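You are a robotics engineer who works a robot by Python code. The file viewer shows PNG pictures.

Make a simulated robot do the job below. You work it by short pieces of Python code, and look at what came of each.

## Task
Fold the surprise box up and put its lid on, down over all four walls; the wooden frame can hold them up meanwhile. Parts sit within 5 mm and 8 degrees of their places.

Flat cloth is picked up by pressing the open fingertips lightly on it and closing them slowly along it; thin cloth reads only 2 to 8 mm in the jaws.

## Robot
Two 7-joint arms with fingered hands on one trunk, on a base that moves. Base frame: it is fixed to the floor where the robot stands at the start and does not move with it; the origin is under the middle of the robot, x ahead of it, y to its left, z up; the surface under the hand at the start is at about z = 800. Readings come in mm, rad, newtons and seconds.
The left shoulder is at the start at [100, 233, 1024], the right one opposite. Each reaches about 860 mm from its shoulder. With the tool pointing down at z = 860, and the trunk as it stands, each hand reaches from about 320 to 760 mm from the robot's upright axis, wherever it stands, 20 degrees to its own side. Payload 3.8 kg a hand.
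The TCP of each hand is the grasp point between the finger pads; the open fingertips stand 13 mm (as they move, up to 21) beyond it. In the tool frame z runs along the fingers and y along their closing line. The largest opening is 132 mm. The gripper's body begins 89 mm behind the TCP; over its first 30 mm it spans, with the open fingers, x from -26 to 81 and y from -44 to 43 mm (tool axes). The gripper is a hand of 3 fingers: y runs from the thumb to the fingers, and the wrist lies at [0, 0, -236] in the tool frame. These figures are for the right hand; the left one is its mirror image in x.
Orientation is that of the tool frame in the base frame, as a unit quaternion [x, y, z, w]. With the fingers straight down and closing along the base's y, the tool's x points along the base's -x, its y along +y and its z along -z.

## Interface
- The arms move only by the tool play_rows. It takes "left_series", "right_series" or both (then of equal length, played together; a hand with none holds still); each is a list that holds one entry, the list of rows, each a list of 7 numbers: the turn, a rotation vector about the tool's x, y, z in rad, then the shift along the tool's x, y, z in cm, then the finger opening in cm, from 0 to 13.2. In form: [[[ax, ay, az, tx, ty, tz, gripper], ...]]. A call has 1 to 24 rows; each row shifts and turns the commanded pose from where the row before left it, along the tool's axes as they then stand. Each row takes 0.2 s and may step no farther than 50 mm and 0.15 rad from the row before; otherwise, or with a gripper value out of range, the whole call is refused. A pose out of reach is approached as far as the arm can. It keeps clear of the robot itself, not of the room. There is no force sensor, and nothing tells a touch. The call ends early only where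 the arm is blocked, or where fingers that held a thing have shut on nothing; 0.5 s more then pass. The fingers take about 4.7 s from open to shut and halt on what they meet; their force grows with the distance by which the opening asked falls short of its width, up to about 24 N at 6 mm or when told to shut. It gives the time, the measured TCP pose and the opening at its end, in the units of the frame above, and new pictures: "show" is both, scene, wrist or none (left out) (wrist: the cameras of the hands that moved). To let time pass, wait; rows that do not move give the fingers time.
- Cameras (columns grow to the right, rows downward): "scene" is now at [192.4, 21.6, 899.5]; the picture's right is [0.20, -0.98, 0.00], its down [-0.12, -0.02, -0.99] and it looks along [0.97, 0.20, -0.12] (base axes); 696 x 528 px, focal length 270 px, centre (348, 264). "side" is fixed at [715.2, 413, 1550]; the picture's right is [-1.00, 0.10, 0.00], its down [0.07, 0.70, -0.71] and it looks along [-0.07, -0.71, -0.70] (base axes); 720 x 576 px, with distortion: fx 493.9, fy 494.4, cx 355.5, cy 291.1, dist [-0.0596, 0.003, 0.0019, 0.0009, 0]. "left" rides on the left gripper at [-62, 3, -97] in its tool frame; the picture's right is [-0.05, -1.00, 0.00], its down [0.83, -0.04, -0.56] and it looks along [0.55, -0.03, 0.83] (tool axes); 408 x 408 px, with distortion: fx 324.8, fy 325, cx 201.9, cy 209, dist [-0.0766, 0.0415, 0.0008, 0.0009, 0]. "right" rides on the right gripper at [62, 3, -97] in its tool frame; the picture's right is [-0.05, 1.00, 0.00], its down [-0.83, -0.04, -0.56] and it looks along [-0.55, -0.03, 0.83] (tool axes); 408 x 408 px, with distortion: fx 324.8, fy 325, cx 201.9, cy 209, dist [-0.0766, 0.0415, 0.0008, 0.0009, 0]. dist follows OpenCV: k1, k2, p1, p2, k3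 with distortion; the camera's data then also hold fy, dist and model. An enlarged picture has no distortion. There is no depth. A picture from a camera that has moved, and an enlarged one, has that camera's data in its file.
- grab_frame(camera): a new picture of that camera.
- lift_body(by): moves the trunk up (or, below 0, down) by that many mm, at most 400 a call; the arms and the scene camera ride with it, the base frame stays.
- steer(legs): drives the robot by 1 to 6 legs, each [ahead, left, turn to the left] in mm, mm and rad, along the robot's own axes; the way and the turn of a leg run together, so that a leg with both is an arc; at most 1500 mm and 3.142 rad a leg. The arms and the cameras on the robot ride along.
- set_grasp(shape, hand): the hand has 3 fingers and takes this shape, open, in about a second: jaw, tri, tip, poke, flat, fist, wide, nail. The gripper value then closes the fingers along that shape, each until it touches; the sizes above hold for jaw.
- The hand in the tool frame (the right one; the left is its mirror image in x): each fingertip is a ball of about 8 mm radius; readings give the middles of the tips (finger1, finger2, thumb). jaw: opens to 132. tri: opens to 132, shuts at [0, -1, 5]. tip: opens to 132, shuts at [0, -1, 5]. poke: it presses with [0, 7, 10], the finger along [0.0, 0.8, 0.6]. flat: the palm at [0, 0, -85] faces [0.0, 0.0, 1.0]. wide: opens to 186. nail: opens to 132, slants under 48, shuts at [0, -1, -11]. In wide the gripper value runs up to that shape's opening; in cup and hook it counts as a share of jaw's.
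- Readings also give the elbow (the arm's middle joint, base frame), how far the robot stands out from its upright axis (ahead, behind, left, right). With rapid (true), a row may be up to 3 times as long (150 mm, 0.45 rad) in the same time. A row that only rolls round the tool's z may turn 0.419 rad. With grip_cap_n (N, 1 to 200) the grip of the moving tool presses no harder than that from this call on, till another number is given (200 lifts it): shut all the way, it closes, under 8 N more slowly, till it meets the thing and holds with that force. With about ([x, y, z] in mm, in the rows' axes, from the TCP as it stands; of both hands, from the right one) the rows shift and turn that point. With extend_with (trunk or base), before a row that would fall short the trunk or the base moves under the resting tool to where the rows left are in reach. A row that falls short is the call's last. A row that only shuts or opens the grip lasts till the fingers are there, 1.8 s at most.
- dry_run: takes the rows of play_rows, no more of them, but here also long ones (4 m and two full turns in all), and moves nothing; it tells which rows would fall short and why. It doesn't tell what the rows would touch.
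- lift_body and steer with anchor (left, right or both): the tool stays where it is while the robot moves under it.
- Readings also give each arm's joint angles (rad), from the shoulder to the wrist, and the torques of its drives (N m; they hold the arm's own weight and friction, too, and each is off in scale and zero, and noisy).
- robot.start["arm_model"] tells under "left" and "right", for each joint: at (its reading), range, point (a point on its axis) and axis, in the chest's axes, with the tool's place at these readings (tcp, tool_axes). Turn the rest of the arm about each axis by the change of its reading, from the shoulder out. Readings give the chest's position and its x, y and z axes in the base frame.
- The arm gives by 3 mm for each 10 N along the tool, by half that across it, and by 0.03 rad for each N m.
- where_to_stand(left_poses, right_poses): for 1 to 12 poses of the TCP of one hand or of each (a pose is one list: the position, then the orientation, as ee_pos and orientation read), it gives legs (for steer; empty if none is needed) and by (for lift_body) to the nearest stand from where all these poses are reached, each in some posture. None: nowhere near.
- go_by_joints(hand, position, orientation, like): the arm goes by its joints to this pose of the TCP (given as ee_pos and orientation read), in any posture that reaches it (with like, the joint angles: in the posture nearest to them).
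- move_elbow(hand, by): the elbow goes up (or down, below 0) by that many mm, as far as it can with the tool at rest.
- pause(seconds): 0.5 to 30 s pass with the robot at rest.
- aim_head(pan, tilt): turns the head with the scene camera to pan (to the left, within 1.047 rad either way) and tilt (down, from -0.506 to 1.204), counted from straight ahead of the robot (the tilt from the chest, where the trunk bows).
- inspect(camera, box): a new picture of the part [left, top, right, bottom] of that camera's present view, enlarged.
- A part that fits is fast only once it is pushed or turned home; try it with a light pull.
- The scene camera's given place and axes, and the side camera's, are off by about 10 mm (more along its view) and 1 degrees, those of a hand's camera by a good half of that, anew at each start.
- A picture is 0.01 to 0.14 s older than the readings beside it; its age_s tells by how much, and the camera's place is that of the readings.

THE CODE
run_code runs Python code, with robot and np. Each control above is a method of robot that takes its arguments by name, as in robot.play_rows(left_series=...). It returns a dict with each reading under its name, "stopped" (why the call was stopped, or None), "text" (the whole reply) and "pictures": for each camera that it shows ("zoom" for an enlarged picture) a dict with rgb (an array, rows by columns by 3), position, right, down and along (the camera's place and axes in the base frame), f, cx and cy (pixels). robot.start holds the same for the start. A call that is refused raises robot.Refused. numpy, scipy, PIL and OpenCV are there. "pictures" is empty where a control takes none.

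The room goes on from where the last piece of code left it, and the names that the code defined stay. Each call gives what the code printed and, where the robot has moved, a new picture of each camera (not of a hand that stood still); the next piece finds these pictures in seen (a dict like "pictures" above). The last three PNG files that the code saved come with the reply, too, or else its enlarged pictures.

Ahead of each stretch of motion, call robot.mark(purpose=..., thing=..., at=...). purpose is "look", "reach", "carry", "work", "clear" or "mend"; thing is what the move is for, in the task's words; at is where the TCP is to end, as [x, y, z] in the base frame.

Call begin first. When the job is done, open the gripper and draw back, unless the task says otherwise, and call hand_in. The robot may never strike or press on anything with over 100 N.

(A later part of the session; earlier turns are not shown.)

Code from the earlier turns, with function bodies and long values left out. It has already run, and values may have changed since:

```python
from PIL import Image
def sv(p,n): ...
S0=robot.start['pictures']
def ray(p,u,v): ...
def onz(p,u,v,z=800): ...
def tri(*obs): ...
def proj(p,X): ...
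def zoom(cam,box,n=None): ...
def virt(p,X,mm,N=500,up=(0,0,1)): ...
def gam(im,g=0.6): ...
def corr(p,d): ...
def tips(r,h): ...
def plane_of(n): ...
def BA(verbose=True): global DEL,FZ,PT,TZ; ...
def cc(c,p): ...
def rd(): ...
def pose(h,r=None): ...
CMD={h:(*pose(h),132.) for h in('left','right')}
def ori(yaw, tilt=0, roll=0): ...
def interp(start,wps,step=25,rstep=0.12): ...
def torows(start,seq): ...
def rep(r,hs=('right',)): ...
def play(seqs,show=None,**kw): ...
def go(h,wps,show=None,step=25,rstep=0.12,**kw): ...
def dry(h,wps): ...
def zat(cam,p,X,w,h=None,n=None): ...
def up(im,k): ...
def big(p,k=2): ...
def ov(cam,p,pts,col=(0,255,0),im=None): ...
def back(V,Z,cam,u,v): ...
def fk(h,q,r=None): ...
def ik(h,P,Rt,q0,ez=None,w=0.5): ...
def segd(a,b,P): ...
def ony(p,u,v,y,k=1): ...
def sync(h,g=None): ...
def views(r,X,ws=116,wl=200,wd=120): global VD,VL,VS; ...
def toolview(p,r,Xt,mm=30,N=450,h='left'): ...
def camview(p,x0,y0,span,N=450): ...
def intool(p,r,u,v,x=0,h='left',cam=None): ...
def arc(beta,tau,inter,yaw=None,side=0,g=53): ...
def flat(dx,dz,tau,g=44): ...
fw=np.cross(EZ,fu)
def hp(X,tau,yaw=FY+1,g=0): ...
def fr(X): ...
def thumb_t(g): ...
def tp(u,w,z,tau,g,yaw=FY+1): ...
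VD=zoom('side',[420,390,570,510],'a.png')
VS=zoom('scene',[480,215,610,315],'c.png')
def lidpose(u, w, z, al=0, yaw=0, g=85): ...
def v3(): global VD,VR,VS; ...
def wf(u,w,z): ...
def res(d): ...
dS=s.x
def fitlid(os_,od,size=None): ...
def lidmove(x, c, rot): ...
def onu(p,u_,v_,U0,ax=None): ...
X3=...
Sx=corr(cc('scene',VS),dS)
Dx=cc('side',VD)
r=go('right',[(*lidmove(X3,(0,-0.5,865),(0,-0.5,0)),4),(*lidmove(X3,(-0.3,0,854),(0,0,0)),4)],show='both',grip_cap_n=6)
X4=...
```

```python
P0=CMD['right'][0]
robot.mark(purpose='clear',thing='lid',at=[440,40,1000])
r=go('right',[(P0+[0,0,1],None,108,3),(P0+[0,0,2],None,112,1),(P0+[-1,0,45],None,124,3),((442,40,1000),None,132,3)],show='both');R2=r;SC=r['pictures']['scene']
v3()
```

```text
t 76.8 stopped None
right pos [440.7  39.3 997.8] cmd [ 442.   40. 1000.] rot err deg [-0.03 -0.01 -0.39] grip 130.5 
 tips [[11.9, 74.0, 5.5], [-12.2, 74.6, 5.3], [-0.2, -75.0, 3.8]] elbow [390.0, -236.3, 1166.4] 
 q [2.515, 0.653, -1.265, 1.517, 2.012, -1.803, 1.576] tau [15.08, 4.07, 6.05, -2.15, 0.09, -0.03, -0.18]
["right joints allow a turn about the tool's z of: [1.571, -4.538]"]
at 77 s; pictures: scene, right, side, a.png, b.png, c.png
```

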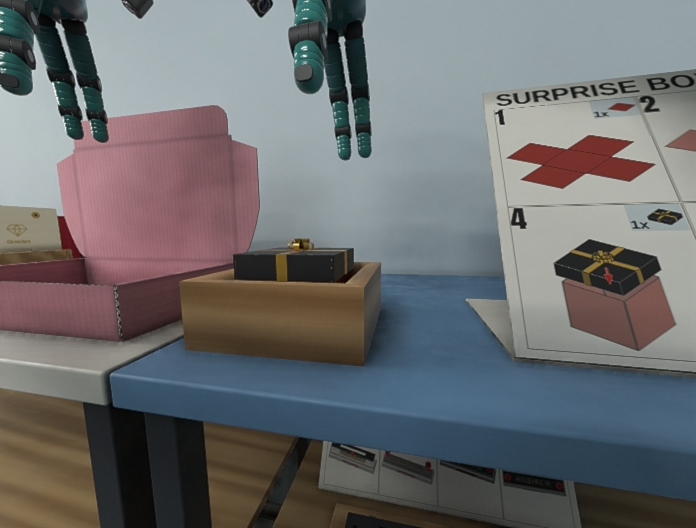

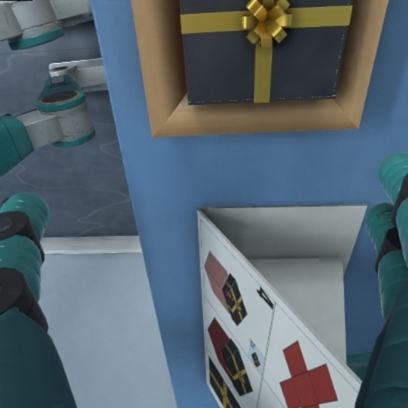

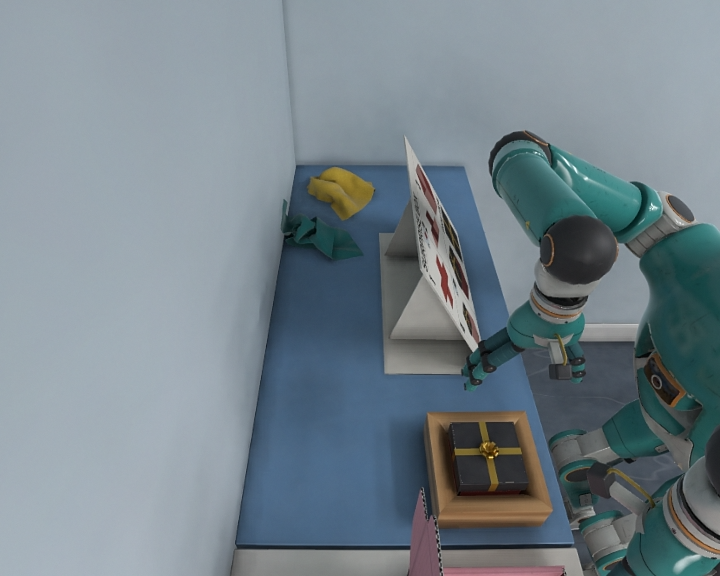

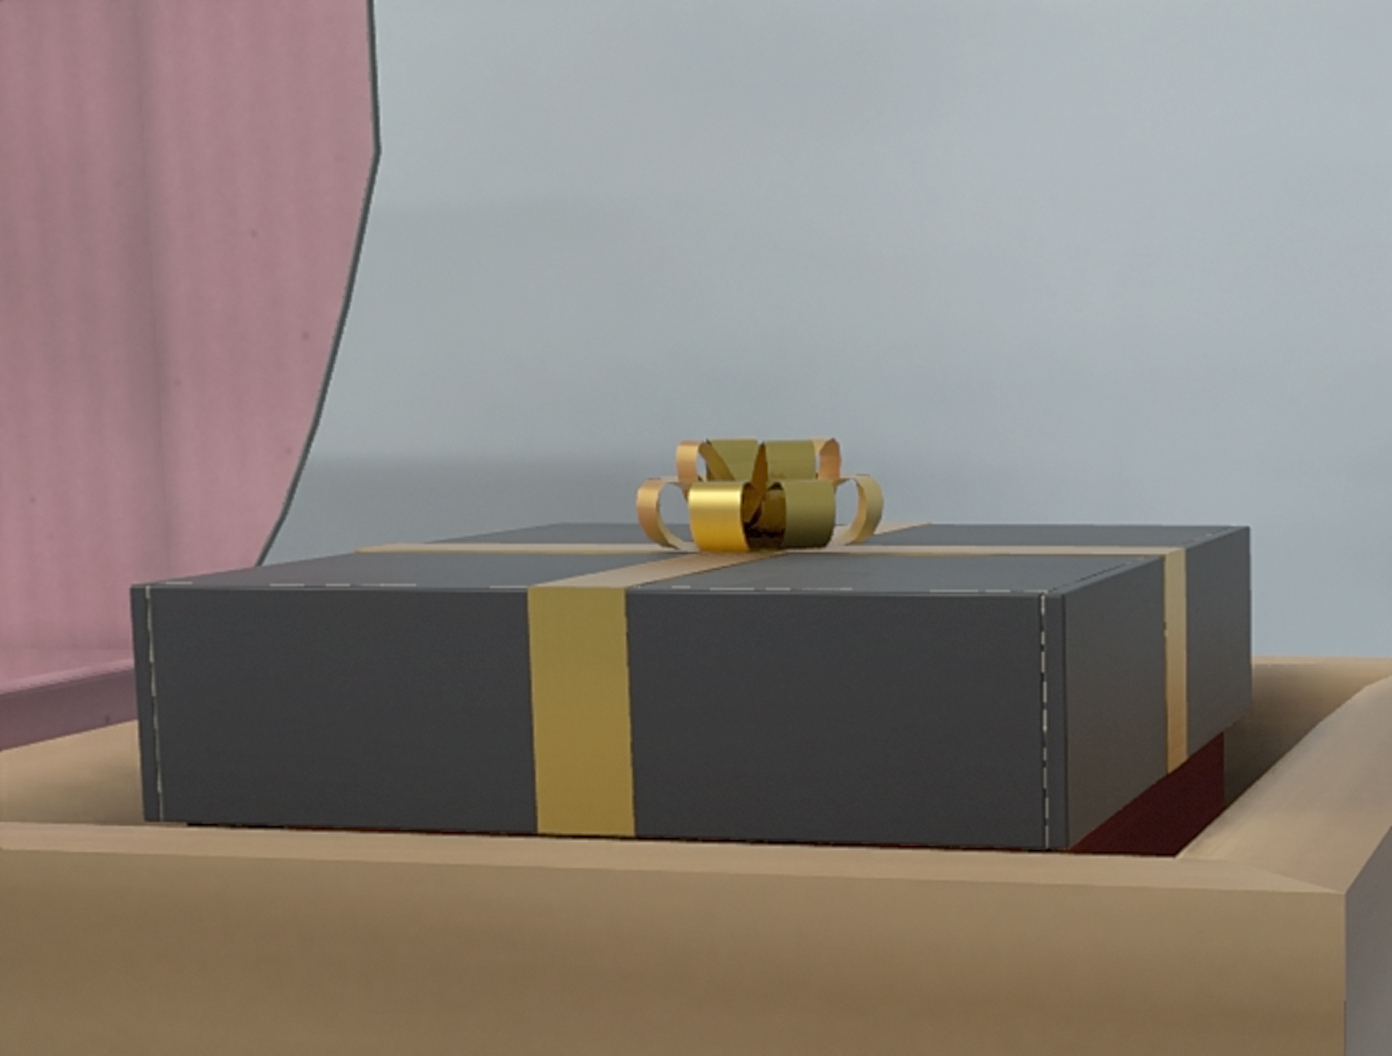

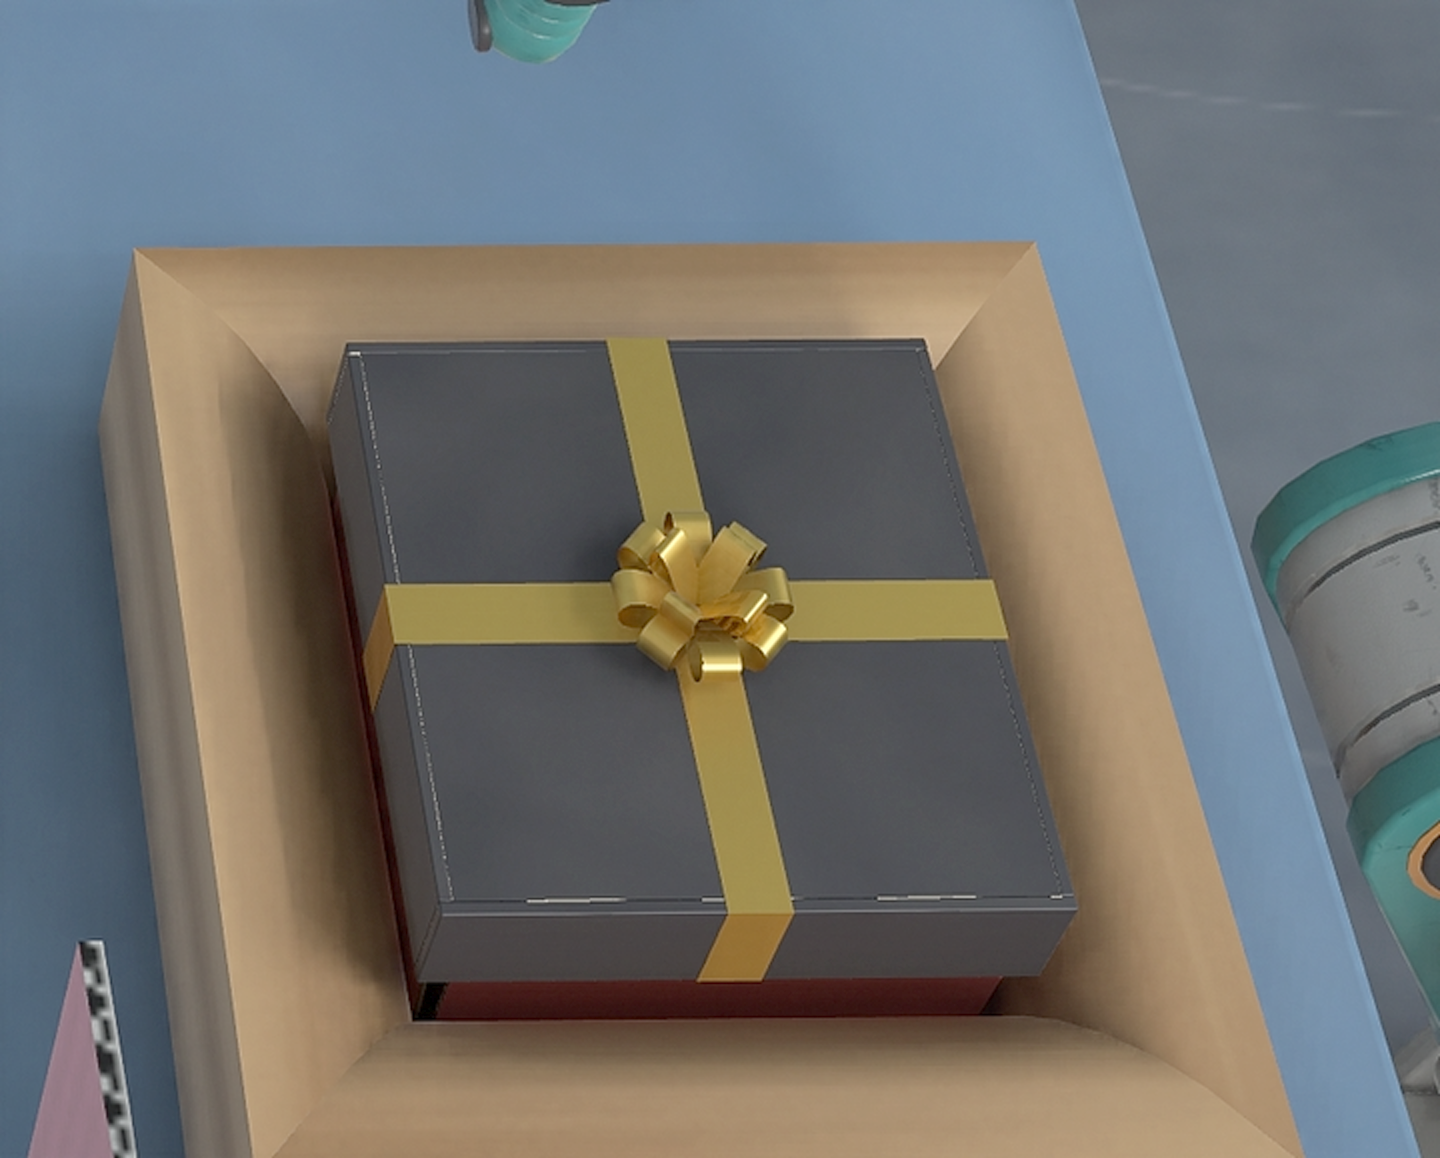

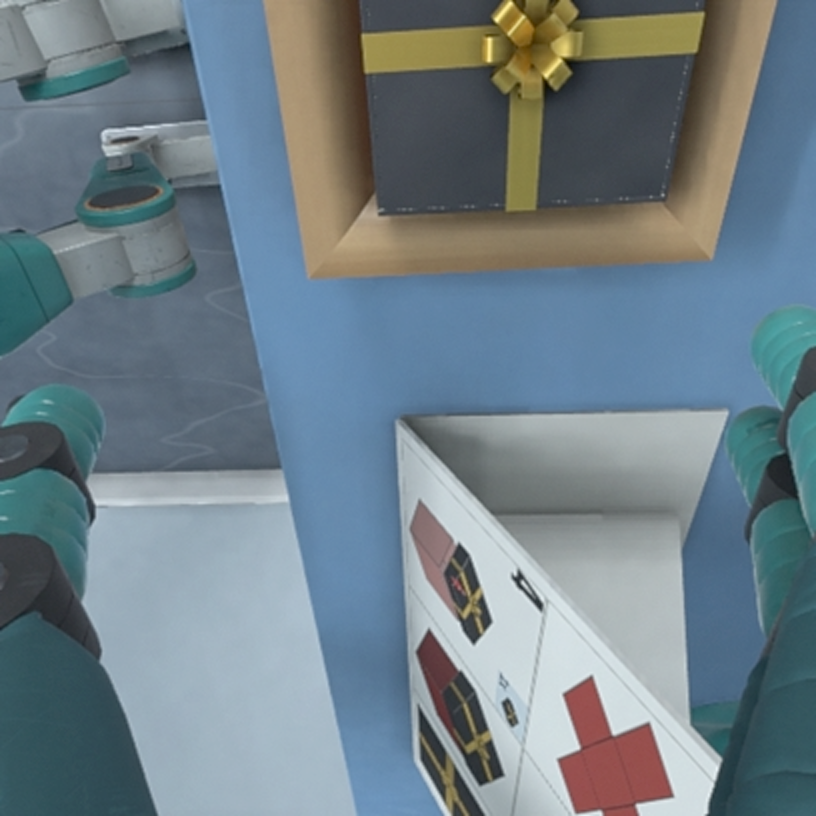

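```python
X5=fitlid([((-1,1,0),(145,820)),((-1,1,1),(131,587)),((-1,-1,0),(1067,849)),((-1,-1,1),(1063,595)),((1,-1,0),(1252,708)),((1,-1,1),(1250,527))],[((1,1,1),(443,915)),((1,1,0),(418,983)),((-1,1,1),(1077,909)),((-1,1,0),(1041,975)),((1,-1,1),(346,343)),((-1,-1,1),(924,338))])
print('lid top',X5[2]+X5[7])
Dx=cc('side',VD);print('frame corners',[fr(onz(Dx,*c,FZ)) for c in[(135,248),(1035,241)]])
now=robot.grab_frame(camera='side')['pictures']['side']['rgb']
Image.fromarray(np.hstack([S0['side']['rgb'],now])).save('a.png')
```

```text
centre [  3.48   0.31 858.39] rot deg [-0.05 -0.07 -0.12] size [48.9  24.07] res [-2.13  1.38 -2.76  0.46  1.15 -1.2   0.97  0.13 -3.08  0.98 -2.43  1.03 -2.26 -1.85 -1.1  -3.18  0.66 -1.74 -2.5  -1.04 -0.22 -0.81  0.18 -0.3 ]
NL inner rim [-43.33  47.31 858.29]
NR inner rim [-43.52 -46.5  858.37]
FL inner rim [ 50.48  47.11 858.41]
FR inner rim [ 50.28 -46.69 858.49]
lid top 882.4667377599752
frame corners [array([ 81.91, -80.02, 861.55]), array([-77.65, -79.61, 861.55])]
at 77 s; pictures: a.png
```

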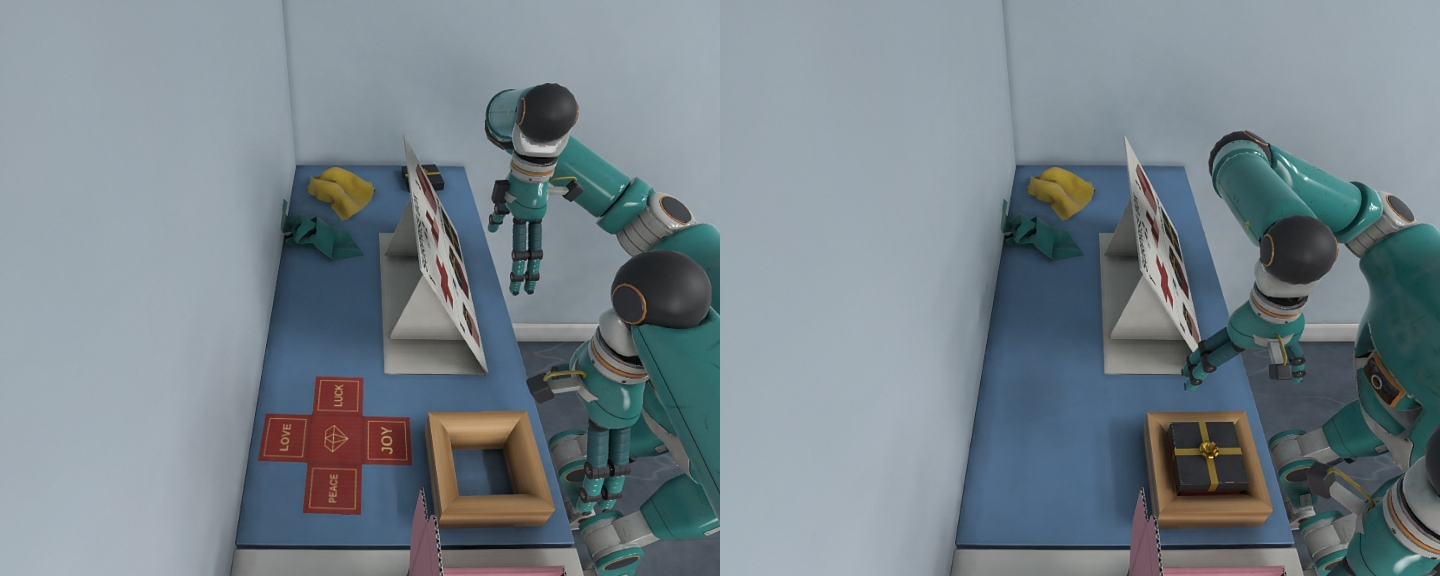

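Request:
hand_in()

```text
Handed in.
```

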